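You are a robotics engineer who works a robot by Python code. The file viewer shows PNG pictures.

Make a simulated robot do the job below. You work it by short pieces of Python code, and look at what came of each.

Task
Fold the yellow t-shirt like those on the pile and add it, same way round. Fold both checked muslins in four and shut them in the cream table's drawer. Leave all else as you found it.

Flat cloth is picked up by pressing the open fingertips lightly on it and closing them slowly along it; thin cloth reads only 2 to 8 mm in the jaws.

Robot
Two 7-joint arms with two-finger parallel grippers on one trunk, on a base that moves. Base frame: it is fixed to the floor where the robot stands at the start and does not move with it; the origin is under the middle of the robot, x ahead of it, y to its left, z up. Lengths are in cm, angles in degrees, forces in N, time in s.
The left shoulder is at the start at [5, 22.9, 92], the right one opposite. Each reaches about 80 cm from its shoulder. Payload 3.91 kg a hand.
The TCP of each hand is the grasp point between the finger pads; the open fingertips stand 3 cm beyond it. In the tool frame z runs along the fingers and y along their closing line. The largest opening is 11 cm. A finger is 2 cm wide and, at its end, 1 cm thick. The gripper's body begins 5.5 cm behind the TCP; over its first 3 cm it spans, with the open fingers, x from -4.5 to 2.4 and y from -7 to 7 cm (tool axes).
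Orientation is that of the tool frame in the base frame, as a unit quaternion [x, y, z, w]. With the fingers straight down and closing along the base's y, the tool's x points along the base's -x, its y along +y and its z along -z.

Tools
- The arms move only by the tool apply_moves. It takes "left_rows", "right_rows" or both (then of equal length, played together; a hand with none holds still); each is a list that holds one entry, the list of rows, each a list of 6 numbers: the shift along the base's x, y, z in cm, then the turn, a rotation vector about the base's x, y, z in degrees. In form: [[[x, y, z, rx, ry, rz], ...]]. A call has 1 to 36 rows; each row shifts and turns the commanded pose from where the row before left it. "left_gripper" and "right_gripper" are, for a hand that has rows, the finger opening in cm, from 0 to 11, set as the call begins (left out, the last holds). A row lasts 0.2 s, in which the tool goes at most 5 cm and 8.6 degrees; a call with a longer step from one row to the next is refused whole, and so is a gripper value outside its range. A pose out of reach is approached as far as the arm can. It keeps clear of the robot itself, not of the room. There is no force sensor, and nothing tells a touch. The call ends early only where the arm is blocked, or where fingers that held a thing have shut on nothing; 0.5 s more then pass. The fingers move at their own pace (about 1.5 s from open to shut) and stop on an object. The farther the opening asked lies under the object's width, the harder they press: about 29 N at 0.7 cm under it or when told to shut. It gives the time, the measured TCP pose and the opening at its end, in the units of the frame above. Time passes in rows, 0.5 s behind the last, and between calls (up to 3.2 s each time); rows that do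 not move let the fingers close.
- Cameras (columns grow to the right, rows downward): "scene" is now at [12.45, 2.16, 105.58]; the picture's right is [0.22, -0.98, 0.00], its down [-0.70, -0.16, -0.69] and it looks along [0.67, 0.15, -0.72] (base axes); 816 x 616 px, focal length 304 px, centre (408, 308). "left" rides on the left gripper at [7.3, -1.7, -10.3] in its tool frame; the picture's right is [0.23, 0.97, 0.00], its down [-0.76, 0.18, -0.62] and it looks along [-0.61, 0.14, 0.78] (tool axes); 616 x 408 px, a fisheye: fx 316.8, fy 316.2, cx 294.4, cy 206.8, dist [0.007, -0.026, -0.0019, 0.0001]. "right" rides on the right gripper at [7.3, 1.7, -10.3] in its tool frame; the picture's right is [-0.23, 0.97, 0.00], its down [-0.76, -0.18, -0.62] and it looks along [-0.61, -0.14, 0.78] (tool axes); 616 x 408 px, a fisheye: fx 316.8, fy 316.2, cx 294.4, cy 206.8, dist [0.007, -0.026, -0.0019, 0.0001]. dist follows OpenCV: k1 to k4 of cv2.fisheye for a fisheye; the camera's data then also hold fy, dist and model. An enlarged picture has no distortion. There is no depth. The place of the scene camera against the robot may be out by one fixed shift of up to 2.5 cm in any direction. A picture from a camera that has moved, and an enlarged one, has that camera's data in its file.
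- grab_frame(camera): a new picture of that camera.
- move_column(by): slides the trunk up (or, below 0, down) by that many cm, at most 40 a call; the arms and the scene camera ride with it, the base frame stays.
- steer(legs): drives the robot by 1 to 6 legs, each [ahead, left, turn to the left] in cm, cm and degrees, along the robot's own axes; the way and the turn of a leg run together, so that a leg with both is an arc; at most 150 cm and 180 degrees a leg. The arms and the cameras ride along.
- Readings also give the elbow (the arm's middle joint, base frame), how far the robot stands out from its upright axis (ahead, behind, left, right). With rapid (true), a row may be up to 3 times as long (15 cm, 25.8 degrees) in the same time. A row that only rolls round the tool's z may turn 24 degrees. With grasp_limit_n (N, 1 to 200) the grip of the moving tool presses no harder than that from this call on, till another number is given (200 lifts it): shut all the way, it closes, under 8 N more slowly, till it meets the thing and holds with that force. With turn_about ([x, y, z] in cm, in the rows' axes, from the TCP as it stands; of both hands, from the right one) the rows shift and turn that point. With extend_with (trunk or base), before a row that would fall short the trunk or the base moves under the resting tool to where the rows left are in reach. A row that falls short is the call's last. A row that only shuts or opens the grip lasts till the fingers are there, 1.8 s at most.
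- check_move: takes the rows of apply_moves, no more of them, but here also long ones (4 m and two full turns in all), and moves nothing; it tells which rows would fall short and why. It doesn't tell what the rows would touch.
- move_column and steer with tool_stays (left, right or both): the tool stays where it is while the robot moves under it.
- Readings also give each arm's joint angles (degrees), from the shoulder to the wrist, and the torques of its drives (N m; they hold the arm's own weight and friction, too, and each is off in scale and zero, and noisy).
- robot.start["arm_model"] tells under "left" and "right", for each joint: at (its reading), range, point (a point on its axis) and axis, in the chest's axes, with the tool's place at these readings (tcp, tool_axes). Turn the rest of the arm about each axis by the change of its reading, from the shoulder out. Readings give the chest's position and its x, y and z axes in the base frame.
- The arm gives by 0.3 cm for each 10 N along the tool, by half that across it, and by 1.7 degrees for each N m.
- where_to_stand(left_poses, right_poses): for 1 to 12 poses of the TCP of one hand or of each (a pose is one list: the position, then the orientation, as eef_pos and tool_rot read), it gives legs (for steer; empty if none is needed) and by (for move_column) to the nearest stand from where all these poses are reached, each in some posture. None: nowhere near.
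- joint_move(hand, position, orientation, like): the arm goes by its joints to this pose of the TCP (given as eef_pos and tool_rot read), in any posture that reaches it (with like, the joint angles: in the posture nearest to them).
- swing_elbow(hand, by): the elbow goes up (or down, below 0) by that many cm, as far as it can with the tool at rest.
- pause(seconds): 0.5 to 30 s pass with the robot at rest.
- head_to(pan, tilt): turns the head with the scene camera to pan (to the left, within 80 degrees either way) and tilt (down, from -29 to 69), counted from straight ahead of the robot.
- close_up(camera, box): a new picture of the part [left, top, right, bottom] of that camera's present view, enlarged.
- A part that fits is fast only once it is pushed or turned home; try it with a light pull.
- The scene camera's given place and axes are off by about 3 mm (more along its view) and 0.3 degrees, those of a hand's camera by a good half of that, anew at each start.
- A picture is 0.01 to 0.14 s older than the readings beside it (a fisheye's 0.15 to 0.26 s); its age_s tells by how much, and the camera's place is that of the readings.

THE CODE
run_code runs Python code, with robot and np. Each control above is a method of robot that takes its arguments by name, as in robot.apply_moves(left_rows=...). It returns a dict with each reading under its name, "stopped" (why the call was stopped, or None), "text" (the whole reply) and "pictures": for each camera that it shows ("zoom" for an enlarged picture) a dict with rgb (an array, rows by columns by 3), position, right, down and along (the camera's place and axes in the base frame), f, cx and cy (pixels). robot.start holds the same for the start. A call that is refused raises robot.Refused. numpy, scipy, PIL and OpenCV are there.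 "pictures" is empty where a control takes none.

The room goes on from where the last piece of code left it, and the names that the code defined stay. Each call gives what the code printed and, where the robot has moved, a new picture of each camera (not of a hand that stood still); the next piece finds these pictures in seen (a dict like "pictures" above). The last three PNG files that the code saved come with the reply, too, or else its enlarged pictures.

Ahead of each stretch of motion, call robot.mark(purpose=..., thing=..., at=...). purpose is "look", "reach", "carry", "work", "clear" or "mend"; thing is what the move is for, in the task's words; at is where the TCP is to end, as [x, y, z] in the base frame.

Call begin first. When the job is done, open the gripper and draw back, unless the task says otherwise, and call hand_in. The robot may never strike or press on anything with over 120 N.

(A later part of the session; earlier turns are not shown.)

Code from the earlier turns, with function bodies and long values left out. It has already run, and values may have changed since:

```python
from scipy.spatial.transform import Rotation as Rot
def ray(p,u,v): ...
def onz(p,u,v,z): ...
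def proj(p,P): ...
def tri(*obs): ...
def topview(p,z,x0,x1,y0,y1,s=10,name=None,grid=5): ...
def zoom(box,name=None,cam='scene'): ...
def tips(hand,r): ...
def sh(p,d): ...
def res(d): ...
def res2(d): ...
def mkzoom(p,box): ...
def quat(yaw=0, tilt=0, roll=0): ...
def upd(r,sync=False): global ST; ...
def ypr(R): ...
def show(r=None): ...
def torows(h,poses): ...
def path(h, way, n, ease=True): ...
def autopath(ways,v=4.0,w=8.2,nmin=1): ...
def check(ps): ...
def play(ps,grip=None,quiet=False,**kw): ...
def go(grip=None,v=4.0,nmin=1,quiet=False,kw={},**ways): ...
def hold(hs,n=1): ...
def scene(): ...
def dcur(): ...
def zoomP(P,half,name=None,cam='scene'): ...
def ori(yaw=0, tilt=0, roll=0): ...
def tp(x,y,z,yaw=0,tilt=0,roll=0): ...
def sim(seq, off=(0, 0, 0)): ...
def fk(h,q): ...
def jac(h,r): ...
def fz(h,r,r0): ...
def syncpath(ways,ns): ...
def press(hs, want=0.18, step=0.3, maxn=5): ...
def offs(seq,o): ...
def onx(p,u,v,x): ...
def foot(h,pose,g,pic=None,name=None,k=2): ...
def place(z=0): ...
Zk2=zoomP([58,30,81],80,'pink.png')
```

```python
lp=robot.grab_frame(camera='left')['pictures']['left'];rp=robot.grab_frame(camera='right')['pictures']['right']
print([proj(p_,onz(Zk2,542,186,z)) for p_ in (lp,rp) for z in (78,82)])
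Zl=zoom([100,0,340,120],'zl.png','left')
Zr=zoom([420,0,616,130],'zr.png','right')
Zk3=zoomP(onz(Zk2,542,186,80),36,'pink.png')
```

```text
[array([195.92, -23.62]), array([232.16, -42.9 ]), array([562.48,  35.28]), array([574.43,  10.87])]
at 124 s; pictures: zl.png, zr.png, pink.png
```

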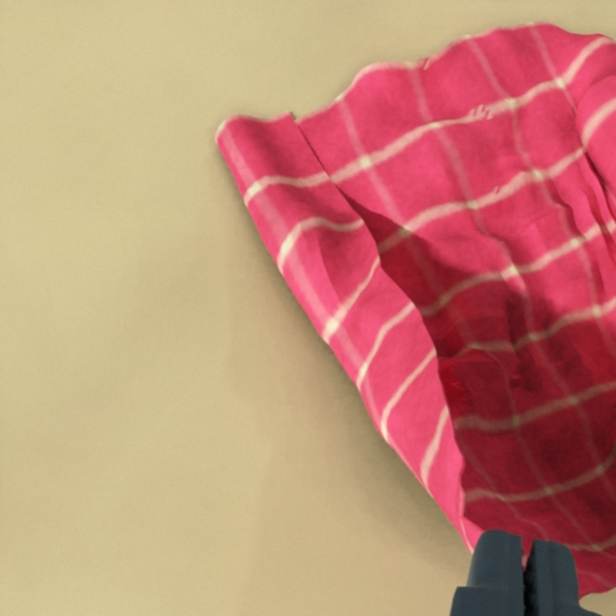

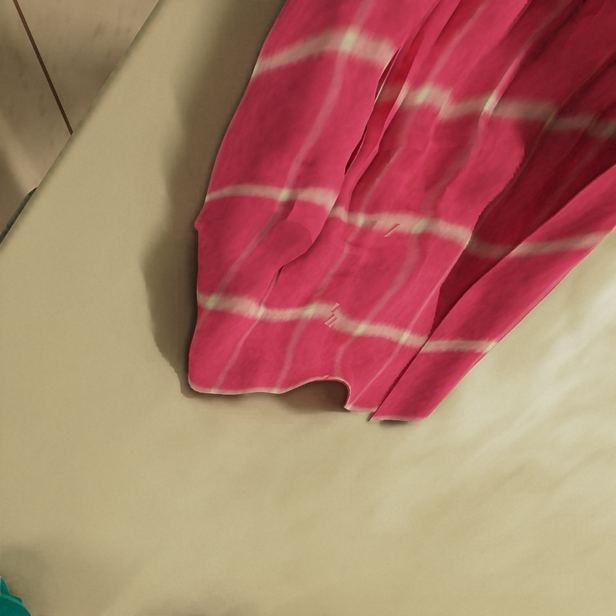

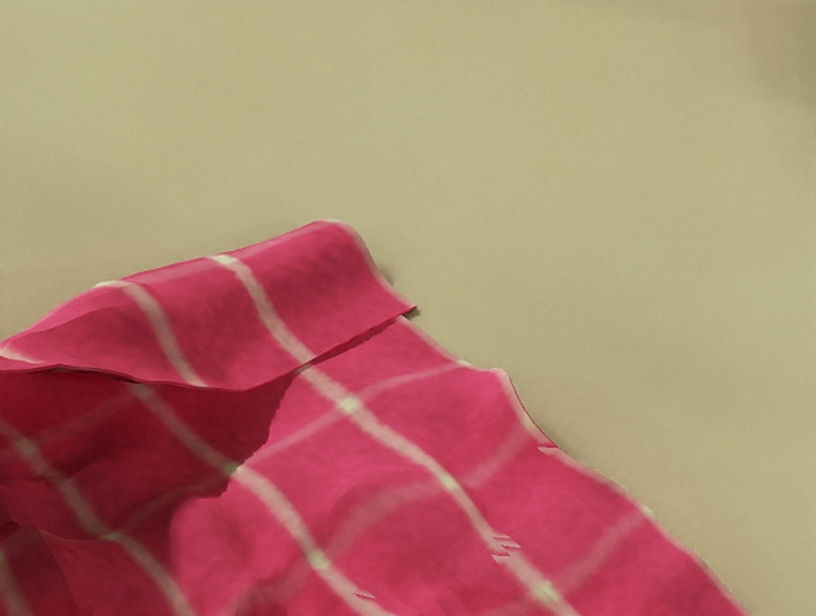

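```python
robot.mark(purpose="work", thing="pink checked muslin", at=[58,38,118])
r=go(left=[tp(57.5,40,100,90,0,-42),tp(58,36,116,90,0,-42)],v=4.0)
r=upd(robot.pause(seconds=0.8))
Zk2=zoomP([58,34,97],150,'pink.png')
Zl=zoom([120,0,480,300],'zl.png','left')
```

```text
t 126.8 stopped None base [13.64, 30.26, 0.2] chest [13.73, 30.05, 107.18] out [50.0, 30.0, 48.0, 58.0]
left [ 57.91  38.1  118.18] err [-0.09  0.09 -0.05] rot err [ 0.16 -0.05  0.1 ] gap 0.14 elbow [42.0, 71.1, 116.79] 
   q [111.0, 38.9, -72.8, 88.0, -50.5, 83.7, -29.0] tq [12.58, -0.69, 6.09, -1.16, 0.29, -0.71, 0.04]
right [52.99 -2.91 96.02] err [-0.01  0.09  0.02] rot err [ 0.11 -0.03  0.2 ] gap 3.5 elbow [29.8, -21.71, 110.89] 
   q [110.3, 72.1, -98.5, 114.3, -79.8, 97.2, -102.5] tq [8.88, -2.54, 4.88, 0.42, -0.14, -0.26, 0.03]
at 130 s; pictures: scene, left, pink.png, zl.png
```

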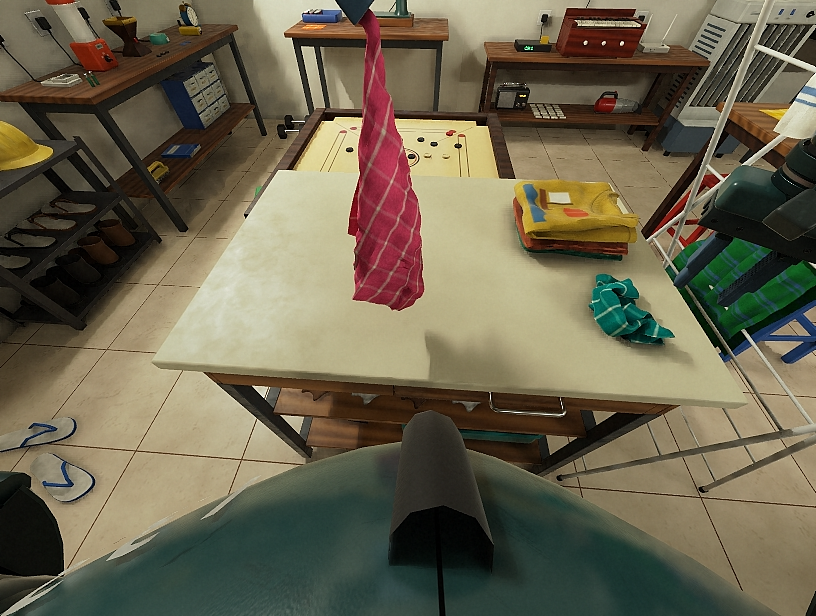

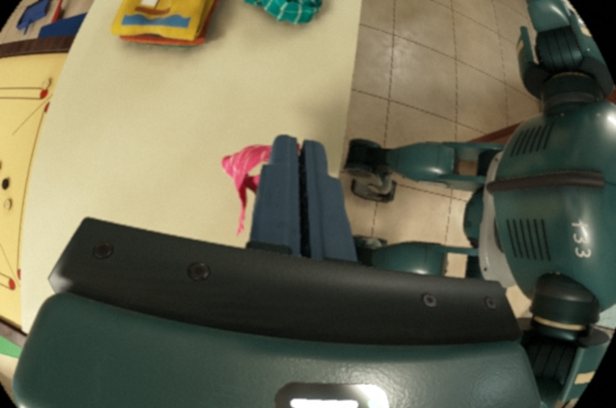

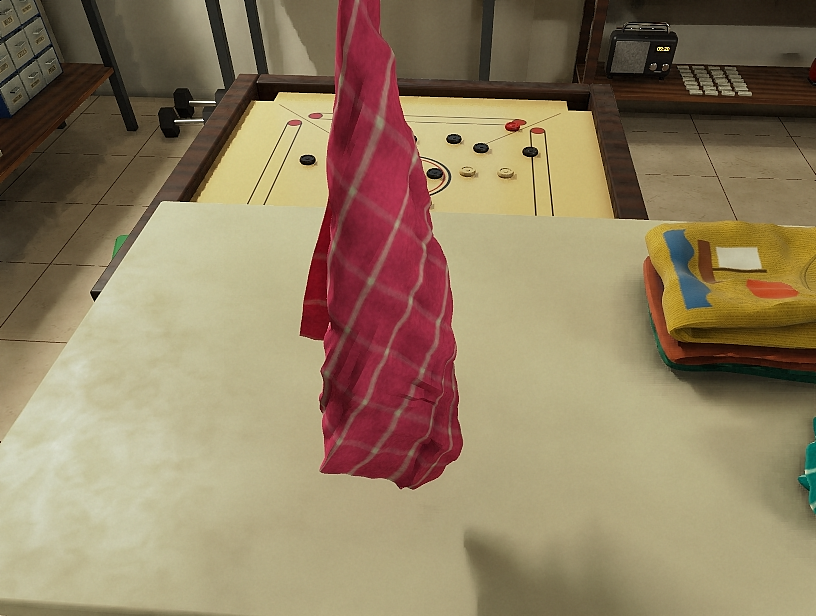

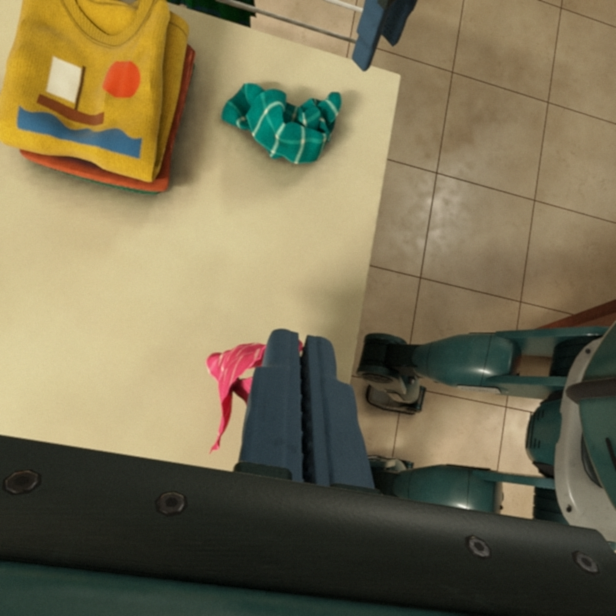

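```python
lp=robot.grab_frame(camera='left')['pictures']['left'];rp=robot.grab_frame(camera='right')['pictures']['right']
print([proj(rp,[58,34,z]) for z in (80,90,100,110)])
Zr=zoom([500,0,616,116],'zr.png','right')
Zl=zoom([200,130,320,250],'zl.png','left')
Zk3=zoomP([58,33,88],75,'pink.png')
print(tri((Zk2,301,336),(lp,240,235)))
```

```text
[array([563.37, -71.22]), array([613.06, -52.81]), array([645.  ,  -2.13]), array([609.97,  87.72])]
(array([59.95, 41.52, 92.96]), [0.21, 0.21])
at 134 s; pictures: zr.png, zl.png, pink.png
```

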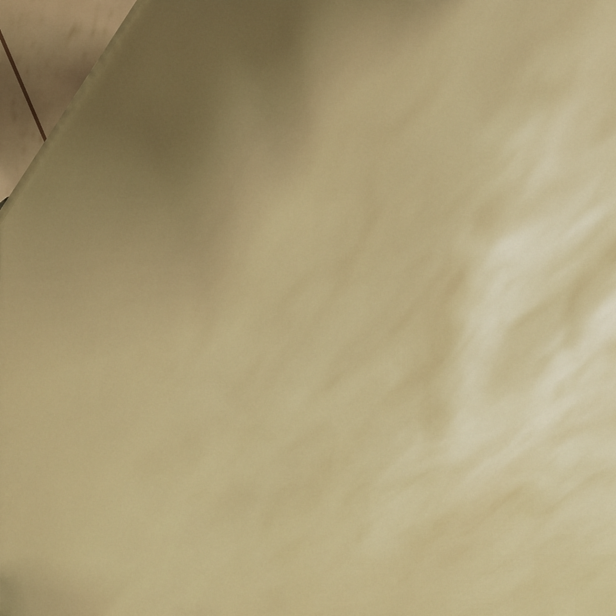

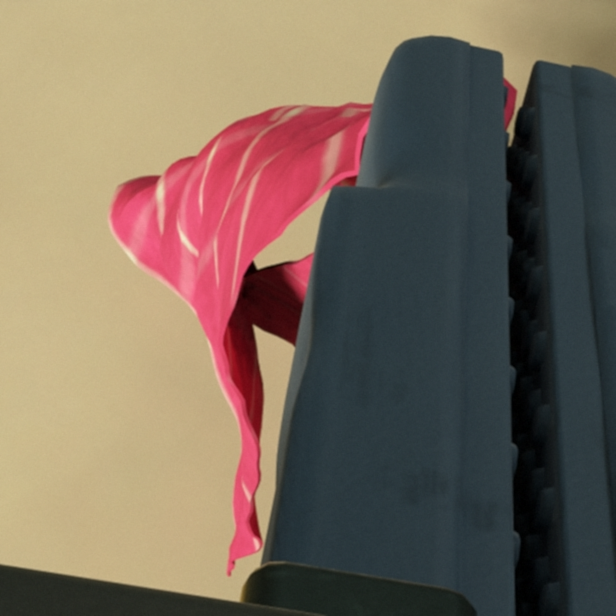

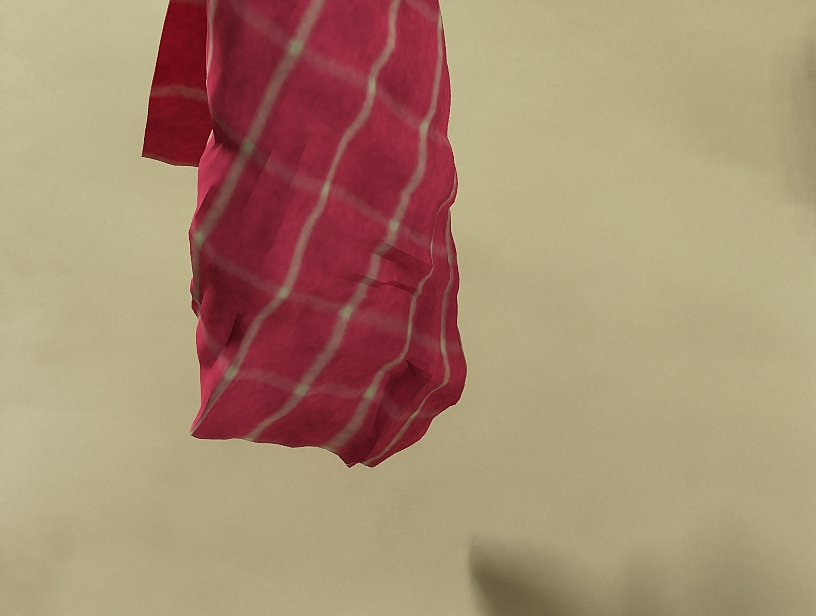

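```python
def horiz(x,y,z,az,down=0,camup=True):
    # fingertips at x,y,z; fingers point to azimuth az, 'down' degrees below level; closing line level
    d=np.array([np.cos(np.radians(az))*np.cos(np.radians(down)),np.sin(np.radians(az))*np.cos(np.radians(down)),-np.sin(np.radians(down))])
    yv=np.cross([0,0,1],d);yv/=np.linalg.norm(yv)
    if camup: yv=-yv
    xv=np.cross(yv,d);R=Rot.from_matrix(np.array([xv,yv,d]).T)
    return (np.array([x,y,z],float)-3*d,R)
print(horiz(0,0,0,60)[1].as_matrix()[:,0])
for dz in (0,10):
    seq=[{'left':tp(58,37,114,150,0,-15),'right':tp(52,0,95,-60,10,20)},{'left':tp(58,38,113,245,0,-5),'right':horiz(50,20,93,65,25)},{'left':tp(58,38,113,245,0,-5),'right':horiz(55,33,90.5,65,10)}]
    print(dz,sim(seq,(0,0,dz)))
```

```text
[-0.  0.  1.]
0 every row is in reach
10 every row is in reach
at 134 s; pictures: scene
```

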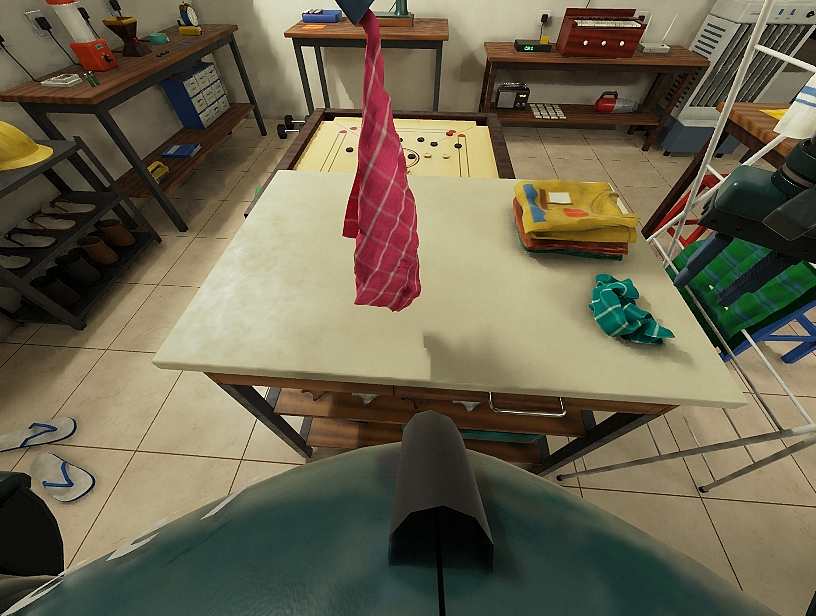

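```python
robot.mark(purpose="reach", thing="pink checked muslin", at=[52,16,95])
ps=autopath({'left':[tp(59,38,115,150,0,-15),tp(60,39,114,240,0,-4)],'right':[tp(52,6,94,-70,8,30),horiz(53,20,92.5,68,20)]},w=8.5)
c=check(ps);print(c,len(ps['left']))
if 'every row' in c:
    r=play(ps,grip={'right':4.5})
    r=upd(robot.pause(seconds=1.0))
    Zk2=zoomP([58,36,95],130,'pink.png')
```

```text
every row is in reach 23
t 139.0 stopped None base [13.64, 30.26, 0.2] chest [13.72, 30.04, 107.21] out [52.0, 30.0, 38.0, 59.0]
left [ 59.94  39.29 116.94] err [-0.06  0.08 -0.05] rot err [ 0.03  0.22 -0.11] gap 0.1 elbow [39.61, 61.38, 128.5] 
   q [136.6, 19.1, -110.3, 71.5, -45.1, 98.9, 109.0] tq [12.43, 0.1, 4.53, -3.52, -0.03, -0.14, 0.05]
right [51.95 17.4  93.53] err [0.01 0.01 0.  ] rot err [-0.02 -0.08 -0.06] gap 4.49 elbow [27.7, -22.6, 106.71] 
   q [90.1, 77.3, -106.6, 132.9, -50.1, 13.1, -54.4] tq [7.24, -0.45, 4.88, 2.07, 0.13, -0.73, -0.01]
at 141 s; pictures: scene, right, left, pink.png
```

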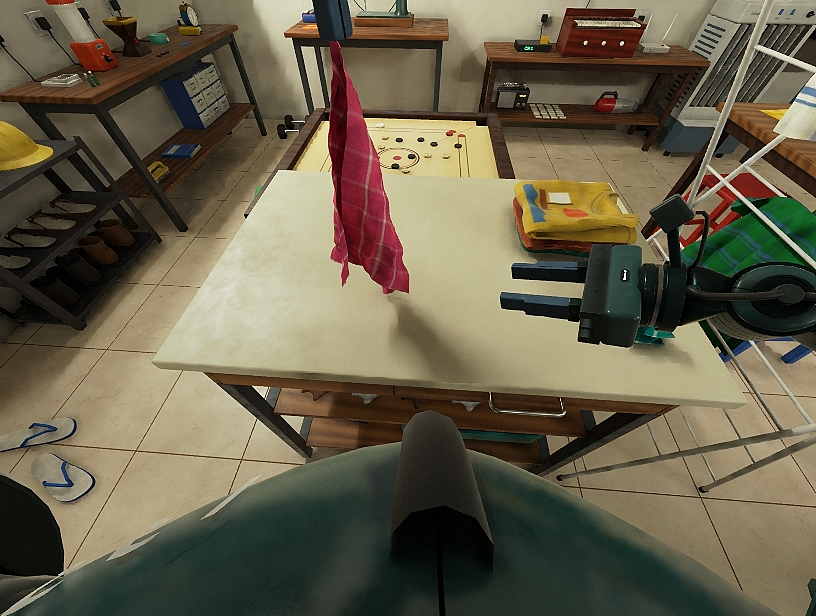

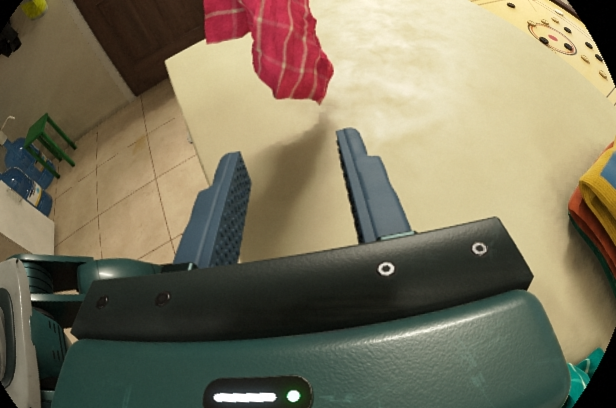

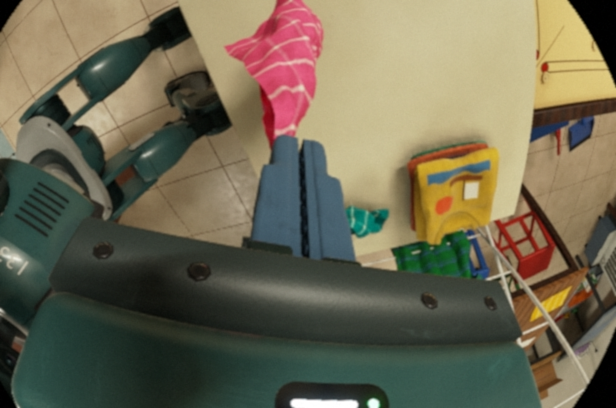

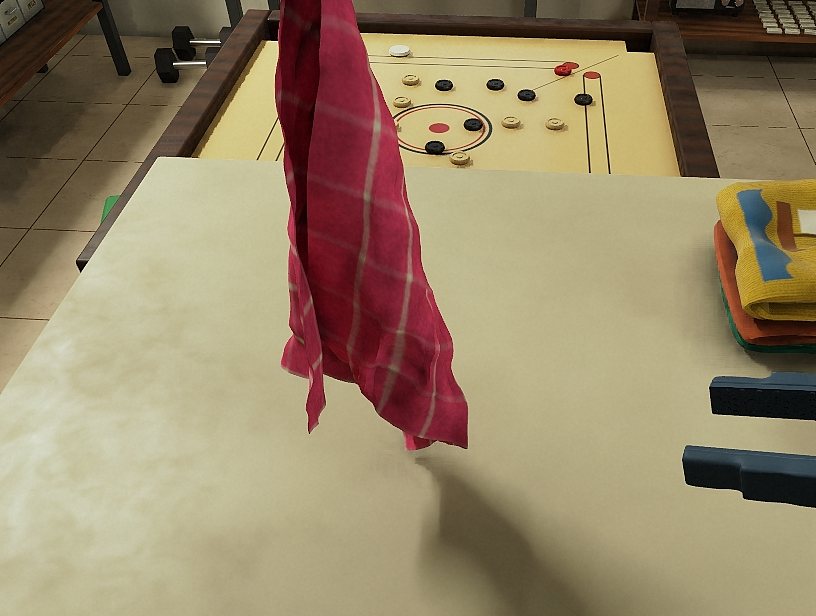

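```python
Zr=zoom([170,0,370,130],'zr.png','right')
Zl=zoom([200,0,380,150],'zl.png','left')
Zk3=zoomP(onx(Zk2,420,400,59),55,'pink.png')
```

```text
at 141 s; pictures: zr.png, zl.png, pink.png
```

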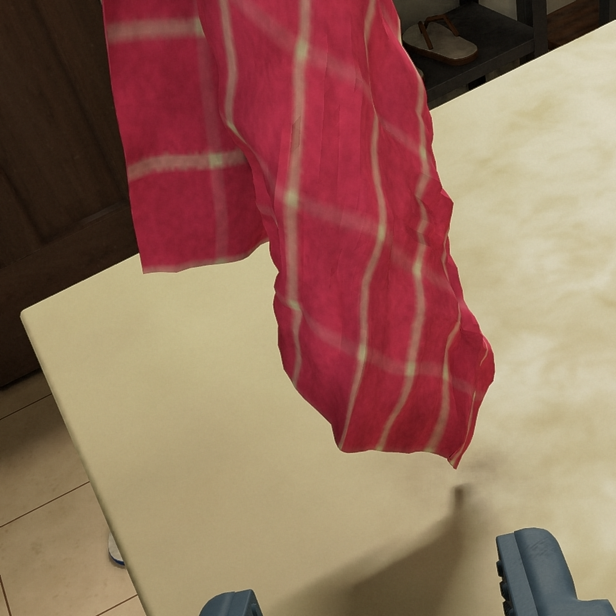

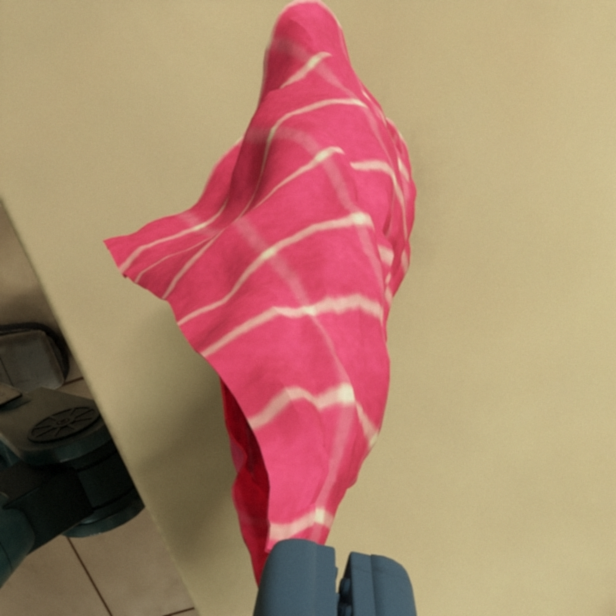

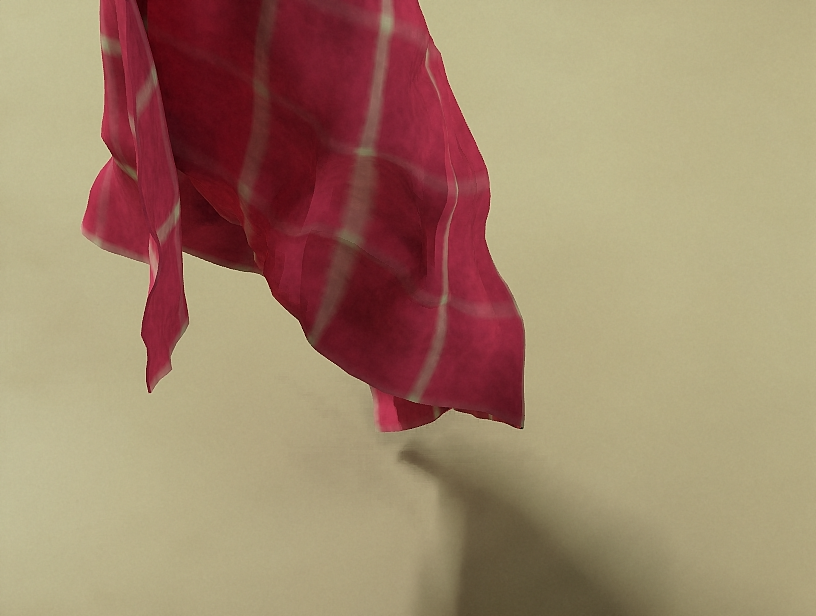

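```python
print('D',tri((Zr,143,272),(Zk3,150,392),(Zl,105,240)))
print('D stripe1 edge',tri((Zr,129,172),(Zk3,157,240),(Zl,122,270)))
print('D stripe1 x',tri((Zr,216,160),(Zk3,178,210)))
print('E',tri((Zr,455,467),(Zk3,382,431)))
print('fold',tri((Zr,380,450),(Zk3,523,428)),tri((Zr,340,450),(Zk3,412,400)),tri((Zr,295,385),(Zk3,310,342)))
Zk4=zoomP([59,39,100],75,'pink.png')
Zr2=zoom([150,0,330,60],'zr.png','right')
```

```text
D (array([52.79, 41.25, 90.27]), [0.14, 0.06, 0.1])
D stripe1 edge (array([53.9 , 40.74, 93.64]), [0.27, 0.3, 0.2])
D stripe1 x (array([56.77, 41.05, 92.42]), [0.06, 0.06])
E (array([61.98, 37.62, 78.44]), [0.01, 0.01])
fold (array([57.11, 32.77, 85.05]), [0.29, 0.29]) (array([56.96, 35.53, 84.64]), [0.75, 0.75]) (array([56.79, 38.1 , 86.54]), [1.02, 1.02])
at 141 s; pictures: pink.png, zr.png
```

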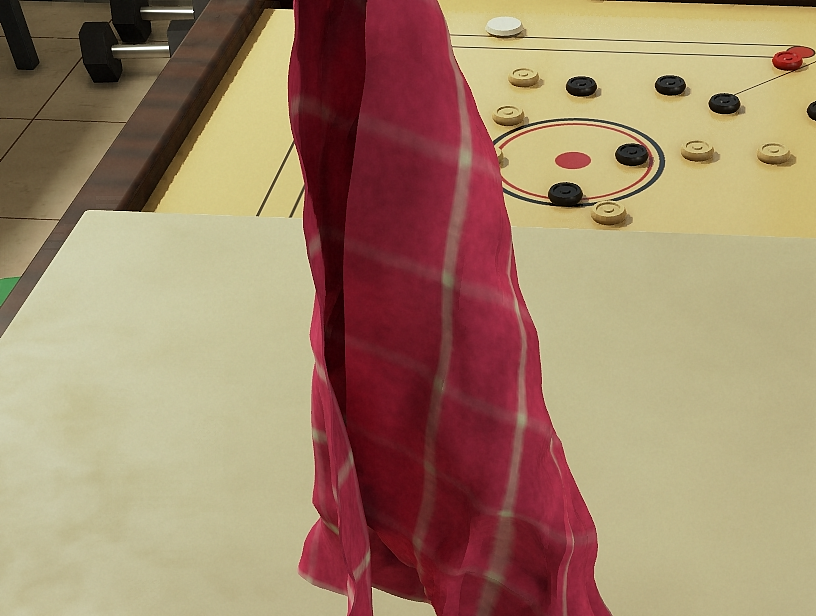

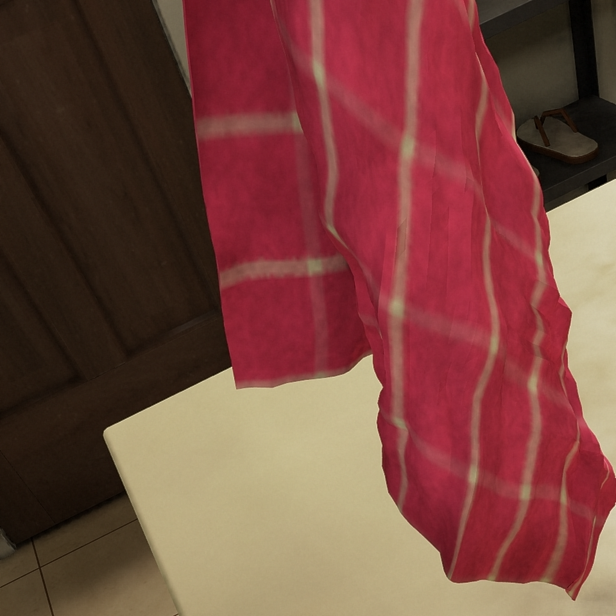

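```python
robot.mark(purpose="reach", thing="pink checked muslin", at=[51,29.5,92.5])
ps=autopath({'left':[tp(64,37,114.5,268,0,-2)],'right':[horiz(52.3,30.5,92.3,48,15)]},v=2.0,w=5)
c=check(ps);print(c,len(ps['left']))
if 'every row' in c:
    r=play(ps,grip={'right':4.0})
    r=upd(robot.pause(seconds=1.5))
    Zk3=zoomP([57,35,92],60,'pink.png')
    Zr=zoom([180,0,400,190],'zr.png','right')
    Zl=zoom([180,0,380,150],'zl.png','left')
```

```text
every row is in reach 7
t 142.9 stopped None base [13.64, 30.26, 0.2] chest [13.74, 30.04, 107.12] out [56.0, 30.0, 33.0, 48.0]
left [ 63.94  37.22 117.48] err [-0.06  0.12 -0.02] rot err [ 0.05 -0.12  0.3 ] gap 0.1 elbow [41.1, 55.8, 128.29] 
   q [134.9, 8.2, -116.1, 54.7, -42.9, 101.5, 129.5] tq [14.29, 2.0, 3.68, -3.31, -0.07, -0.12, 0.02]
right [50.45 28.45 93.01] err [ 0.09  0.1  -0.07] rot err [ 0.13 -0.09 -0.03] gap 3.98 elbow [43.51, -10.89, 112.6] 
   q [105.4, 38.6, -131.4, 143.9, -20.3, -55.1, -65.9] tq [10.33, 0.17, 3.48, 2.64, -0.98, -0.51, 0.05]
at 146 s; pictures: scene, right, left, pink.png, zr.png, zl.png
```

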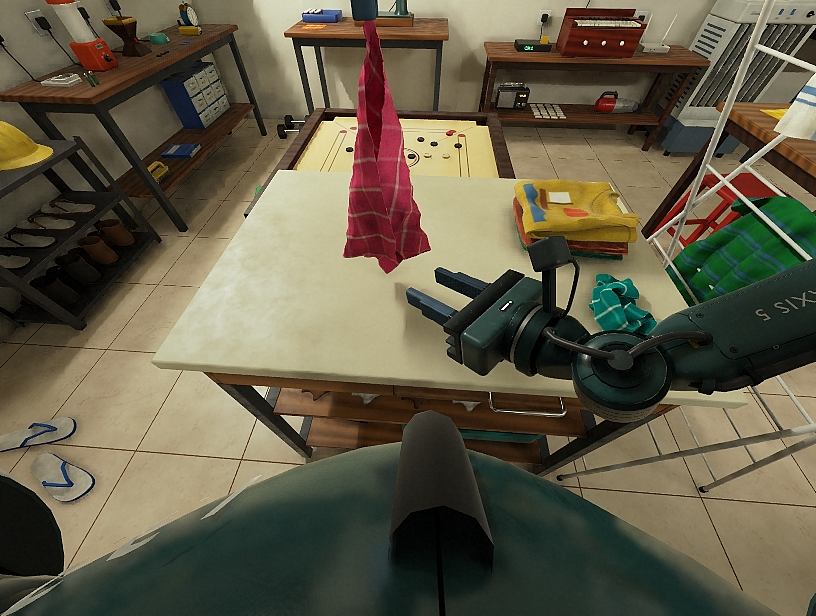

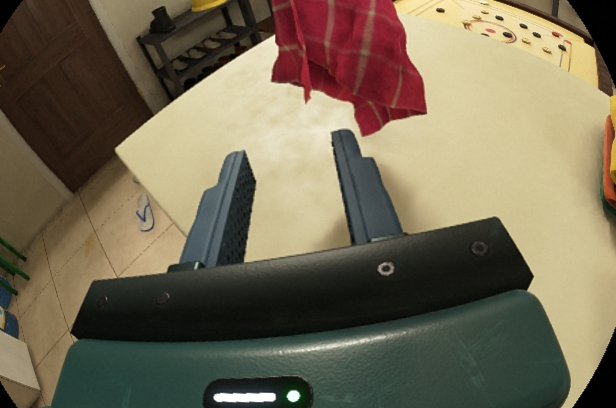

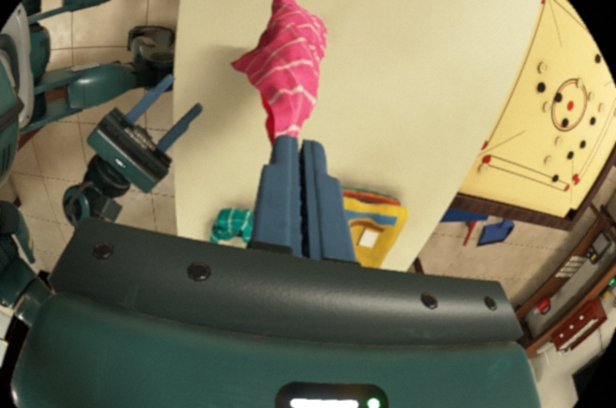

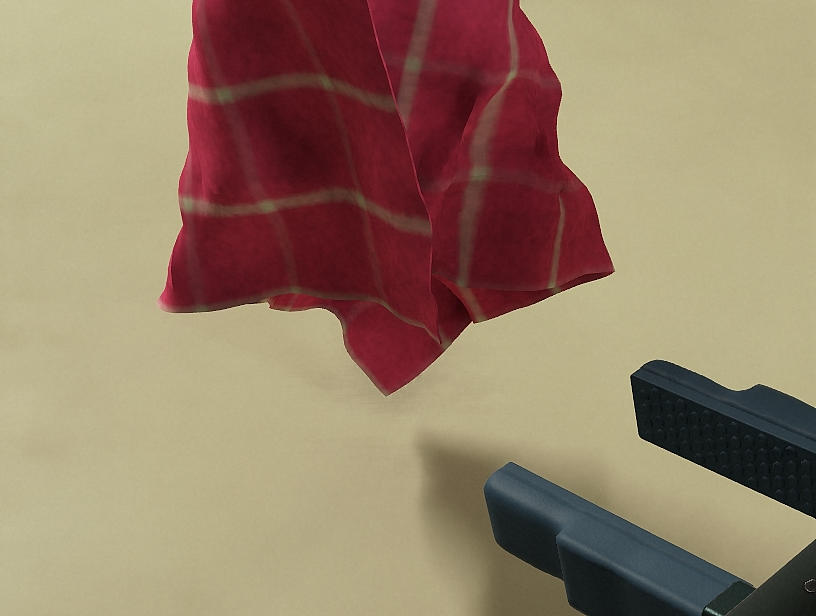

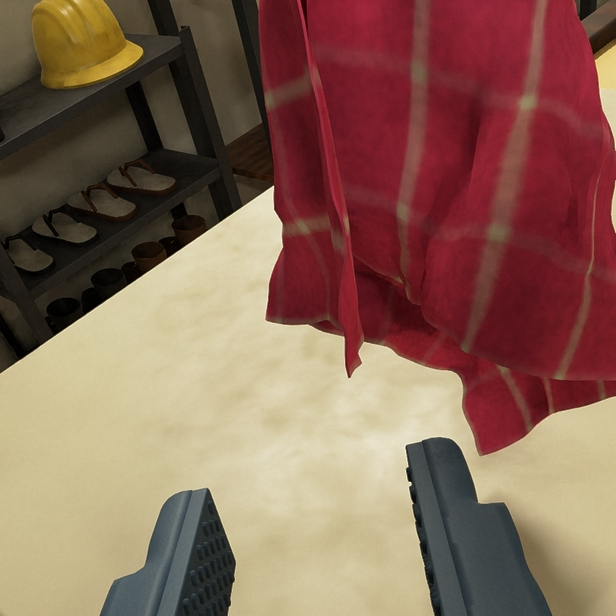

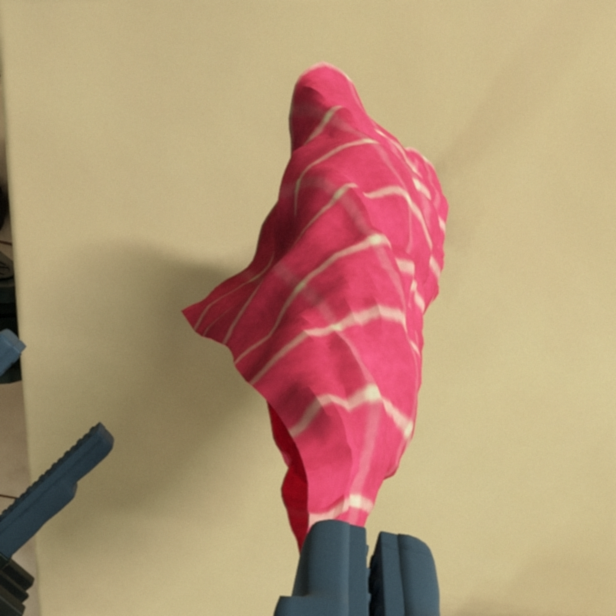

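```python
D,e=tri((Zk3,442,345),(Zr,350,377),(Zl,181,312));print(D,e,tri((Zk3,442,345),(Zr,350,377)))
X,e=tri((Zk3,362,203),(Zr,333,228));print('x1',X,e)
X2,e=tri((Zk3,432,229),(Zr,346,222));print('edge1',X2,e)
print('hem',tri((Zk3,383,302),(Zr,340,330)))
```

```text
[56.79 34.24 91.07] [0.1, 0.13, 0.03] (array([56.86, 34.28, 91.01]), [0.11, 0.11])
x1 [59.37 36.59 93.48] [0.0, 0.0]
edge1 [57.77 34.48 94.46] [0.32, 0.32]
hem (array([58.33, 36.04, 91.07]), [0.09, 0.09])
at 146 s; pictures: none, as the robot has not moved
```

```python
print(tri((Zk3,480,175),(Zr,497,232)),tri((Zk3,463,288),(Zr,468,348)))
robot.mark(purpose="reach", thing="pink checked muslin", at=[56.2,33.5,92.6])
ps=autopath({'right':[horiz(55.6,32.9,92.7,48,15),horiz(58.15,35.7,91.85,48,15)]},v=1.6)
c=check(ps);print(c)
if 'every row' in c:
    r=play(ps,grip={'right':2.4},quiet=True)
    Zr0=zoom([180,0,400,220],'zr0.png','right')
    r=play(hold(['right'],1),grip={'right':0},grasp_limit_n=25)
    Zk3=zoomP([57,35,92],60,'pink.png')
    Zr=zoom([180,0,400,220],'zr.png','right')
```

```text
(array([62.63, 33.7 , 92.16]), [0.09, 0.09]) (array([61.59, 34.15, 88.9 ]), [0.16, 0.16])
every row is in reach
t 148.9 stopped None base [13.64, 30.26, 0.2] chest [13.75, 30.04, 107.17] out [56.0, 30.0, 33.0, 44.0]
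left [ 63.94  37.22 117.49] err [-0.06  0.12 -0.01] rot err [ 0.05 -0.12  0.22] gap 0.1 elbow [41.09, 55.81, 128.41] 
   q [134.9, 8.3, -116.1, 54.9, -42.9, 101.4, 129.5] tq [13.93, 1.76, 3.41, -3.71, -0.03, -0.01, 0.1]
right [56.17 33.54 92.72] err [-0.04 -0.01  0.09] rot err [-0.04 -0.09 -0.05] gap 0.03 elbow [46.4, -6.49, 111.81] 
   q [101.7, 29.6, -123.1, 129.5, -13.2, -49.4, -66.7] tq [11.08, 0.6, 4.18, 1.09, -0.85, -0.69, 0.03]
at 149 s; pictures: scene, right, zr0.png, pink.png, zr.png
```

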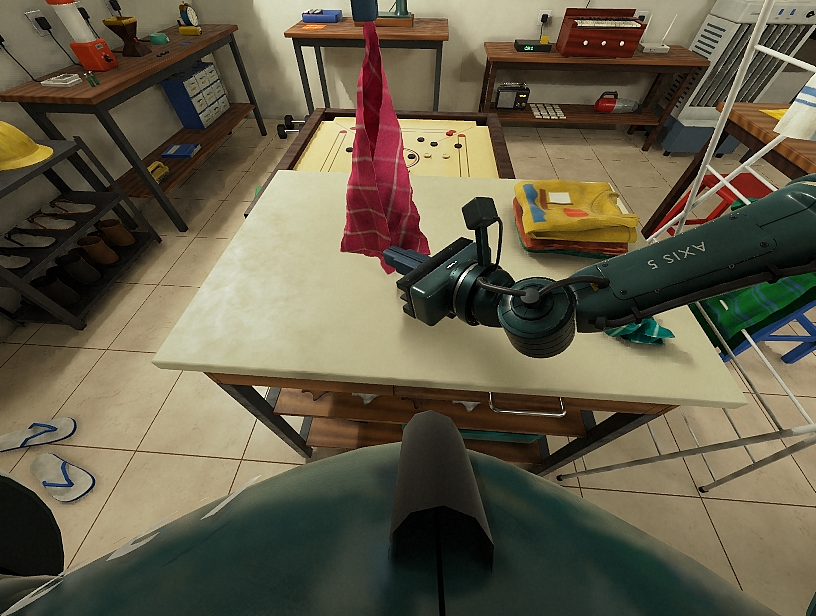

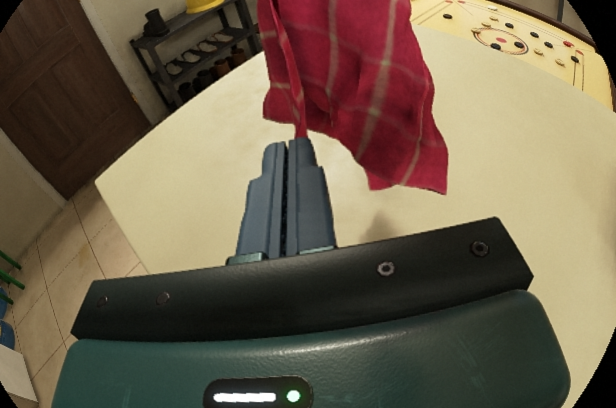

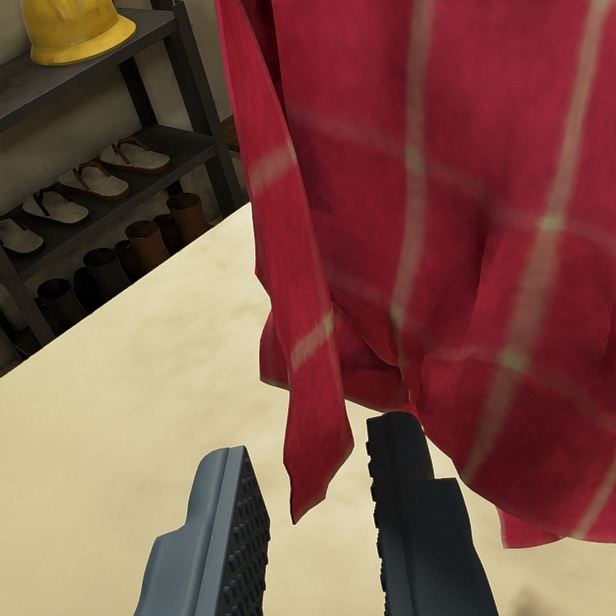

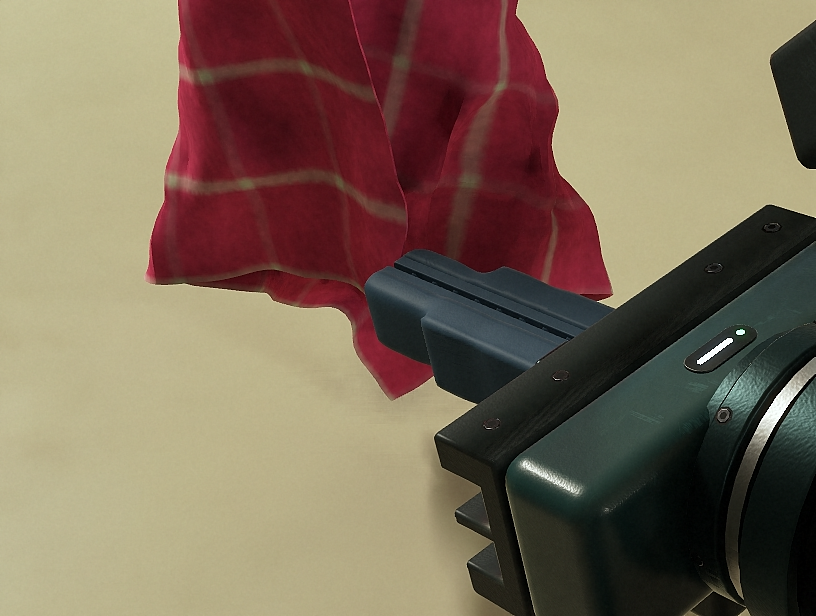

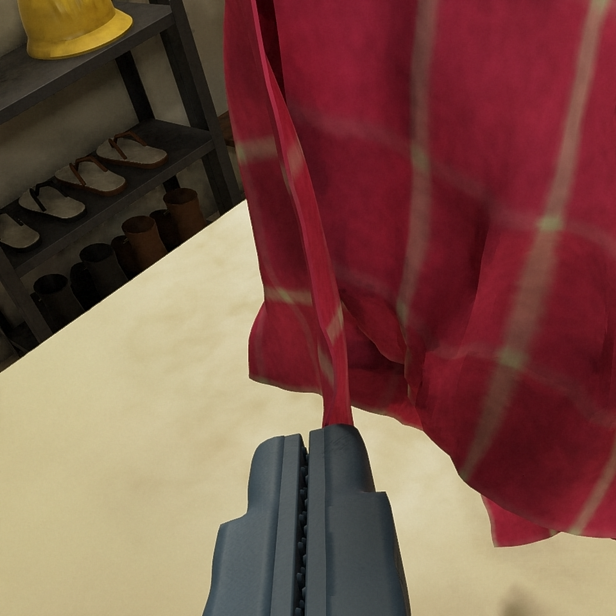

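```python
robot.mark(purpose="work", thing="pink checked muslin", at=[56,33,109])
ps=syncpath({'left':[tp(62,41,113,210,0,-5),tp(59,43.5,110.5,150,0,-20),tp(56,44.5,107,90,0,-35)],'right':[horiz(58,30,95.5,62,40),horiz(57,24,101,78,65),horiz(56,21.5,107,90,80)]},[8,8,9])
print(np.abs(np.array(torows('left',ps['left']))).max(0))
c=check(ps);print(c)
if 'every row' in c:
    r=play(ps)
    Zk3=zoomP([56,33,95],140,'pink.png')
```

```text
[0.4  0.57 0.47 1.7  3.09 7.34]
every row is in reach
t 154.4 stopped None base [13.64, 30.26, 0.2] chest [13.73, 30.05, 107.12] out [48.0, 30.0, 54.0, 43.0]
left [ 55.93  46.31 109.4 ] err [-0.07  0.09 -0.06] rot err [-0.15 -0.18  0.23] gap 0.1 elbow [36.7, 77.42, 113.6] 
   q [108.7, 55.3, -81.0, 102.1, -52.2, 83.0, -36.6] tq [11.37, -1.82, 6.28, -1.54, 0.29, -0.53, 0.08]
right [ 55.98  20.92 110.01] err [-0.02 -0.06  0.06] rot err [-0.02 -0.28  0.38] gap 0.03 elbow [36.5, -5.3, 129.39] 
   q [143.9, 27.0, -122.6, 95.1, -38.1, 77.9, -38.8] tq [10.35, -1.35, 3.52, -2.92, -0.04, -0.45, 0.04]
at 155 s; pictures: scene, right, left, pink.png
```

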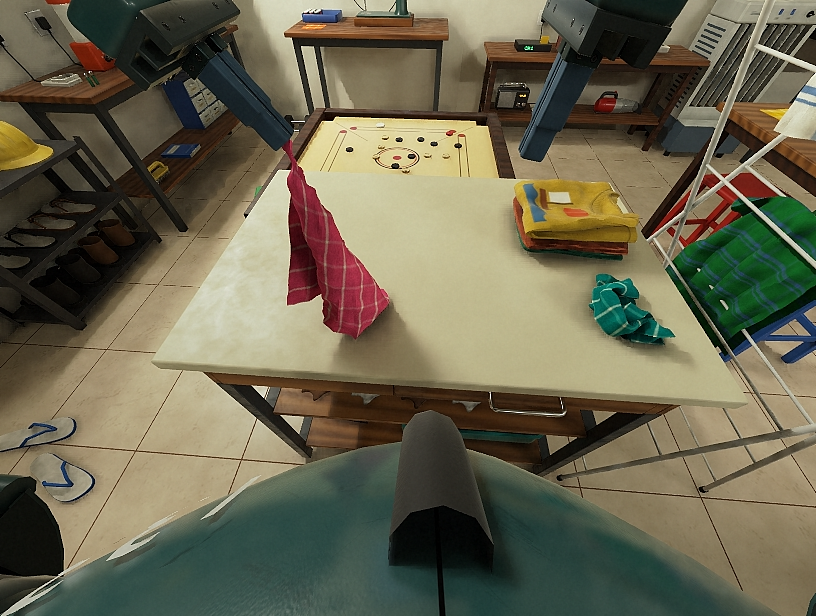

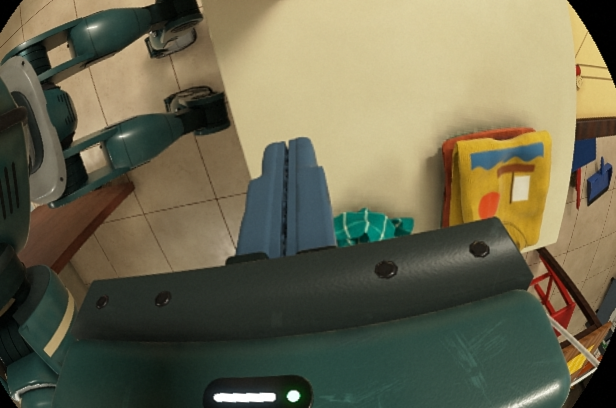

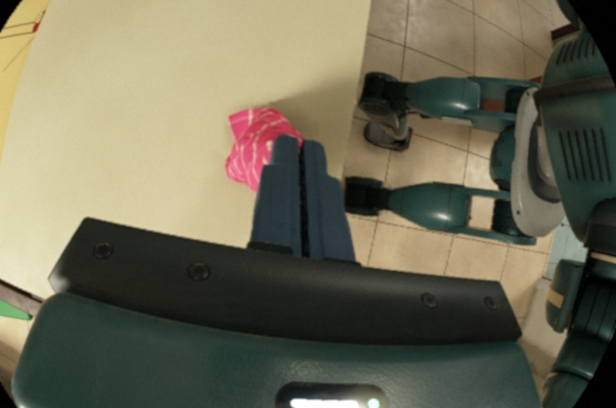

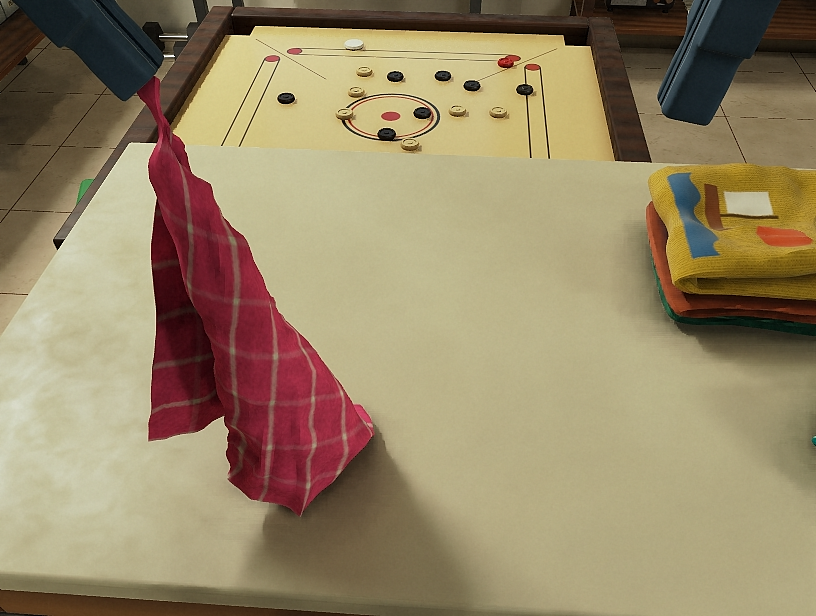

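```python
robot.mark(purpose="mend", thing="pink checked muslin", at=[51,27,93])
ps=syncpath({'left':[tp(59,42,114.5,130,0,-18),tp(63,39,115,210,0,-5),tp(66,37,115,272,0,-2)],'right':[horiz(55,21,101,82,62),horiz(54,24,95.5,66,35),horiz(53.5,28,93,52,16)]},[6,10,8])
c=check(ps);print(c)
if 'every row' in c:
    r=play(ps,grip={'right':3.0})
    r=upd(robot.pause(seconds=1.5))
    Zk3=zoomP([59,35,92],60,'pink.png')
    Zr=zoom([180,0,400,190],'zr.png','right')
    Zl=zoom([180,0,380,170],'zl.png','left')
```

```text
every row is in reach
t 160.3 stopped None base [13.64, 30.26, 0.2] chest [13.74, 30.05, 107.16] out [58.0, 30.0, 31.0, 54.0]
left [ 65.94  37.23 117.93] err [-0.06  0.13 -0.07] rot err [-0.02 -0.28 -0.05] gap 0.1 elbow [41.99, 53.58, 127.61] 
   q [132.9, 4.3, -118.0, 45.3, -42.5, 104.0, 128.6] tq [13.96, 2.33, 3.43, -3.64, -0.09, 0.0, 0.03]
right [51.71 25.69 93.86] err [-0.01 -0.04  0.03] rot err [-0.1  -0.32 -0.07] gap 3.03 elbow [33.61, -17.79, 95.99] 
   q [50.5, 57.3, -69.9, 142.5, -163.9, 36.5, 52.1] tq [8.76, 1.94, 3.58, 3.89, -0.67, -0.86, 0.08]
at 163 s; pictures: scene, right, left, pink.png, zr.png, zl.png
```

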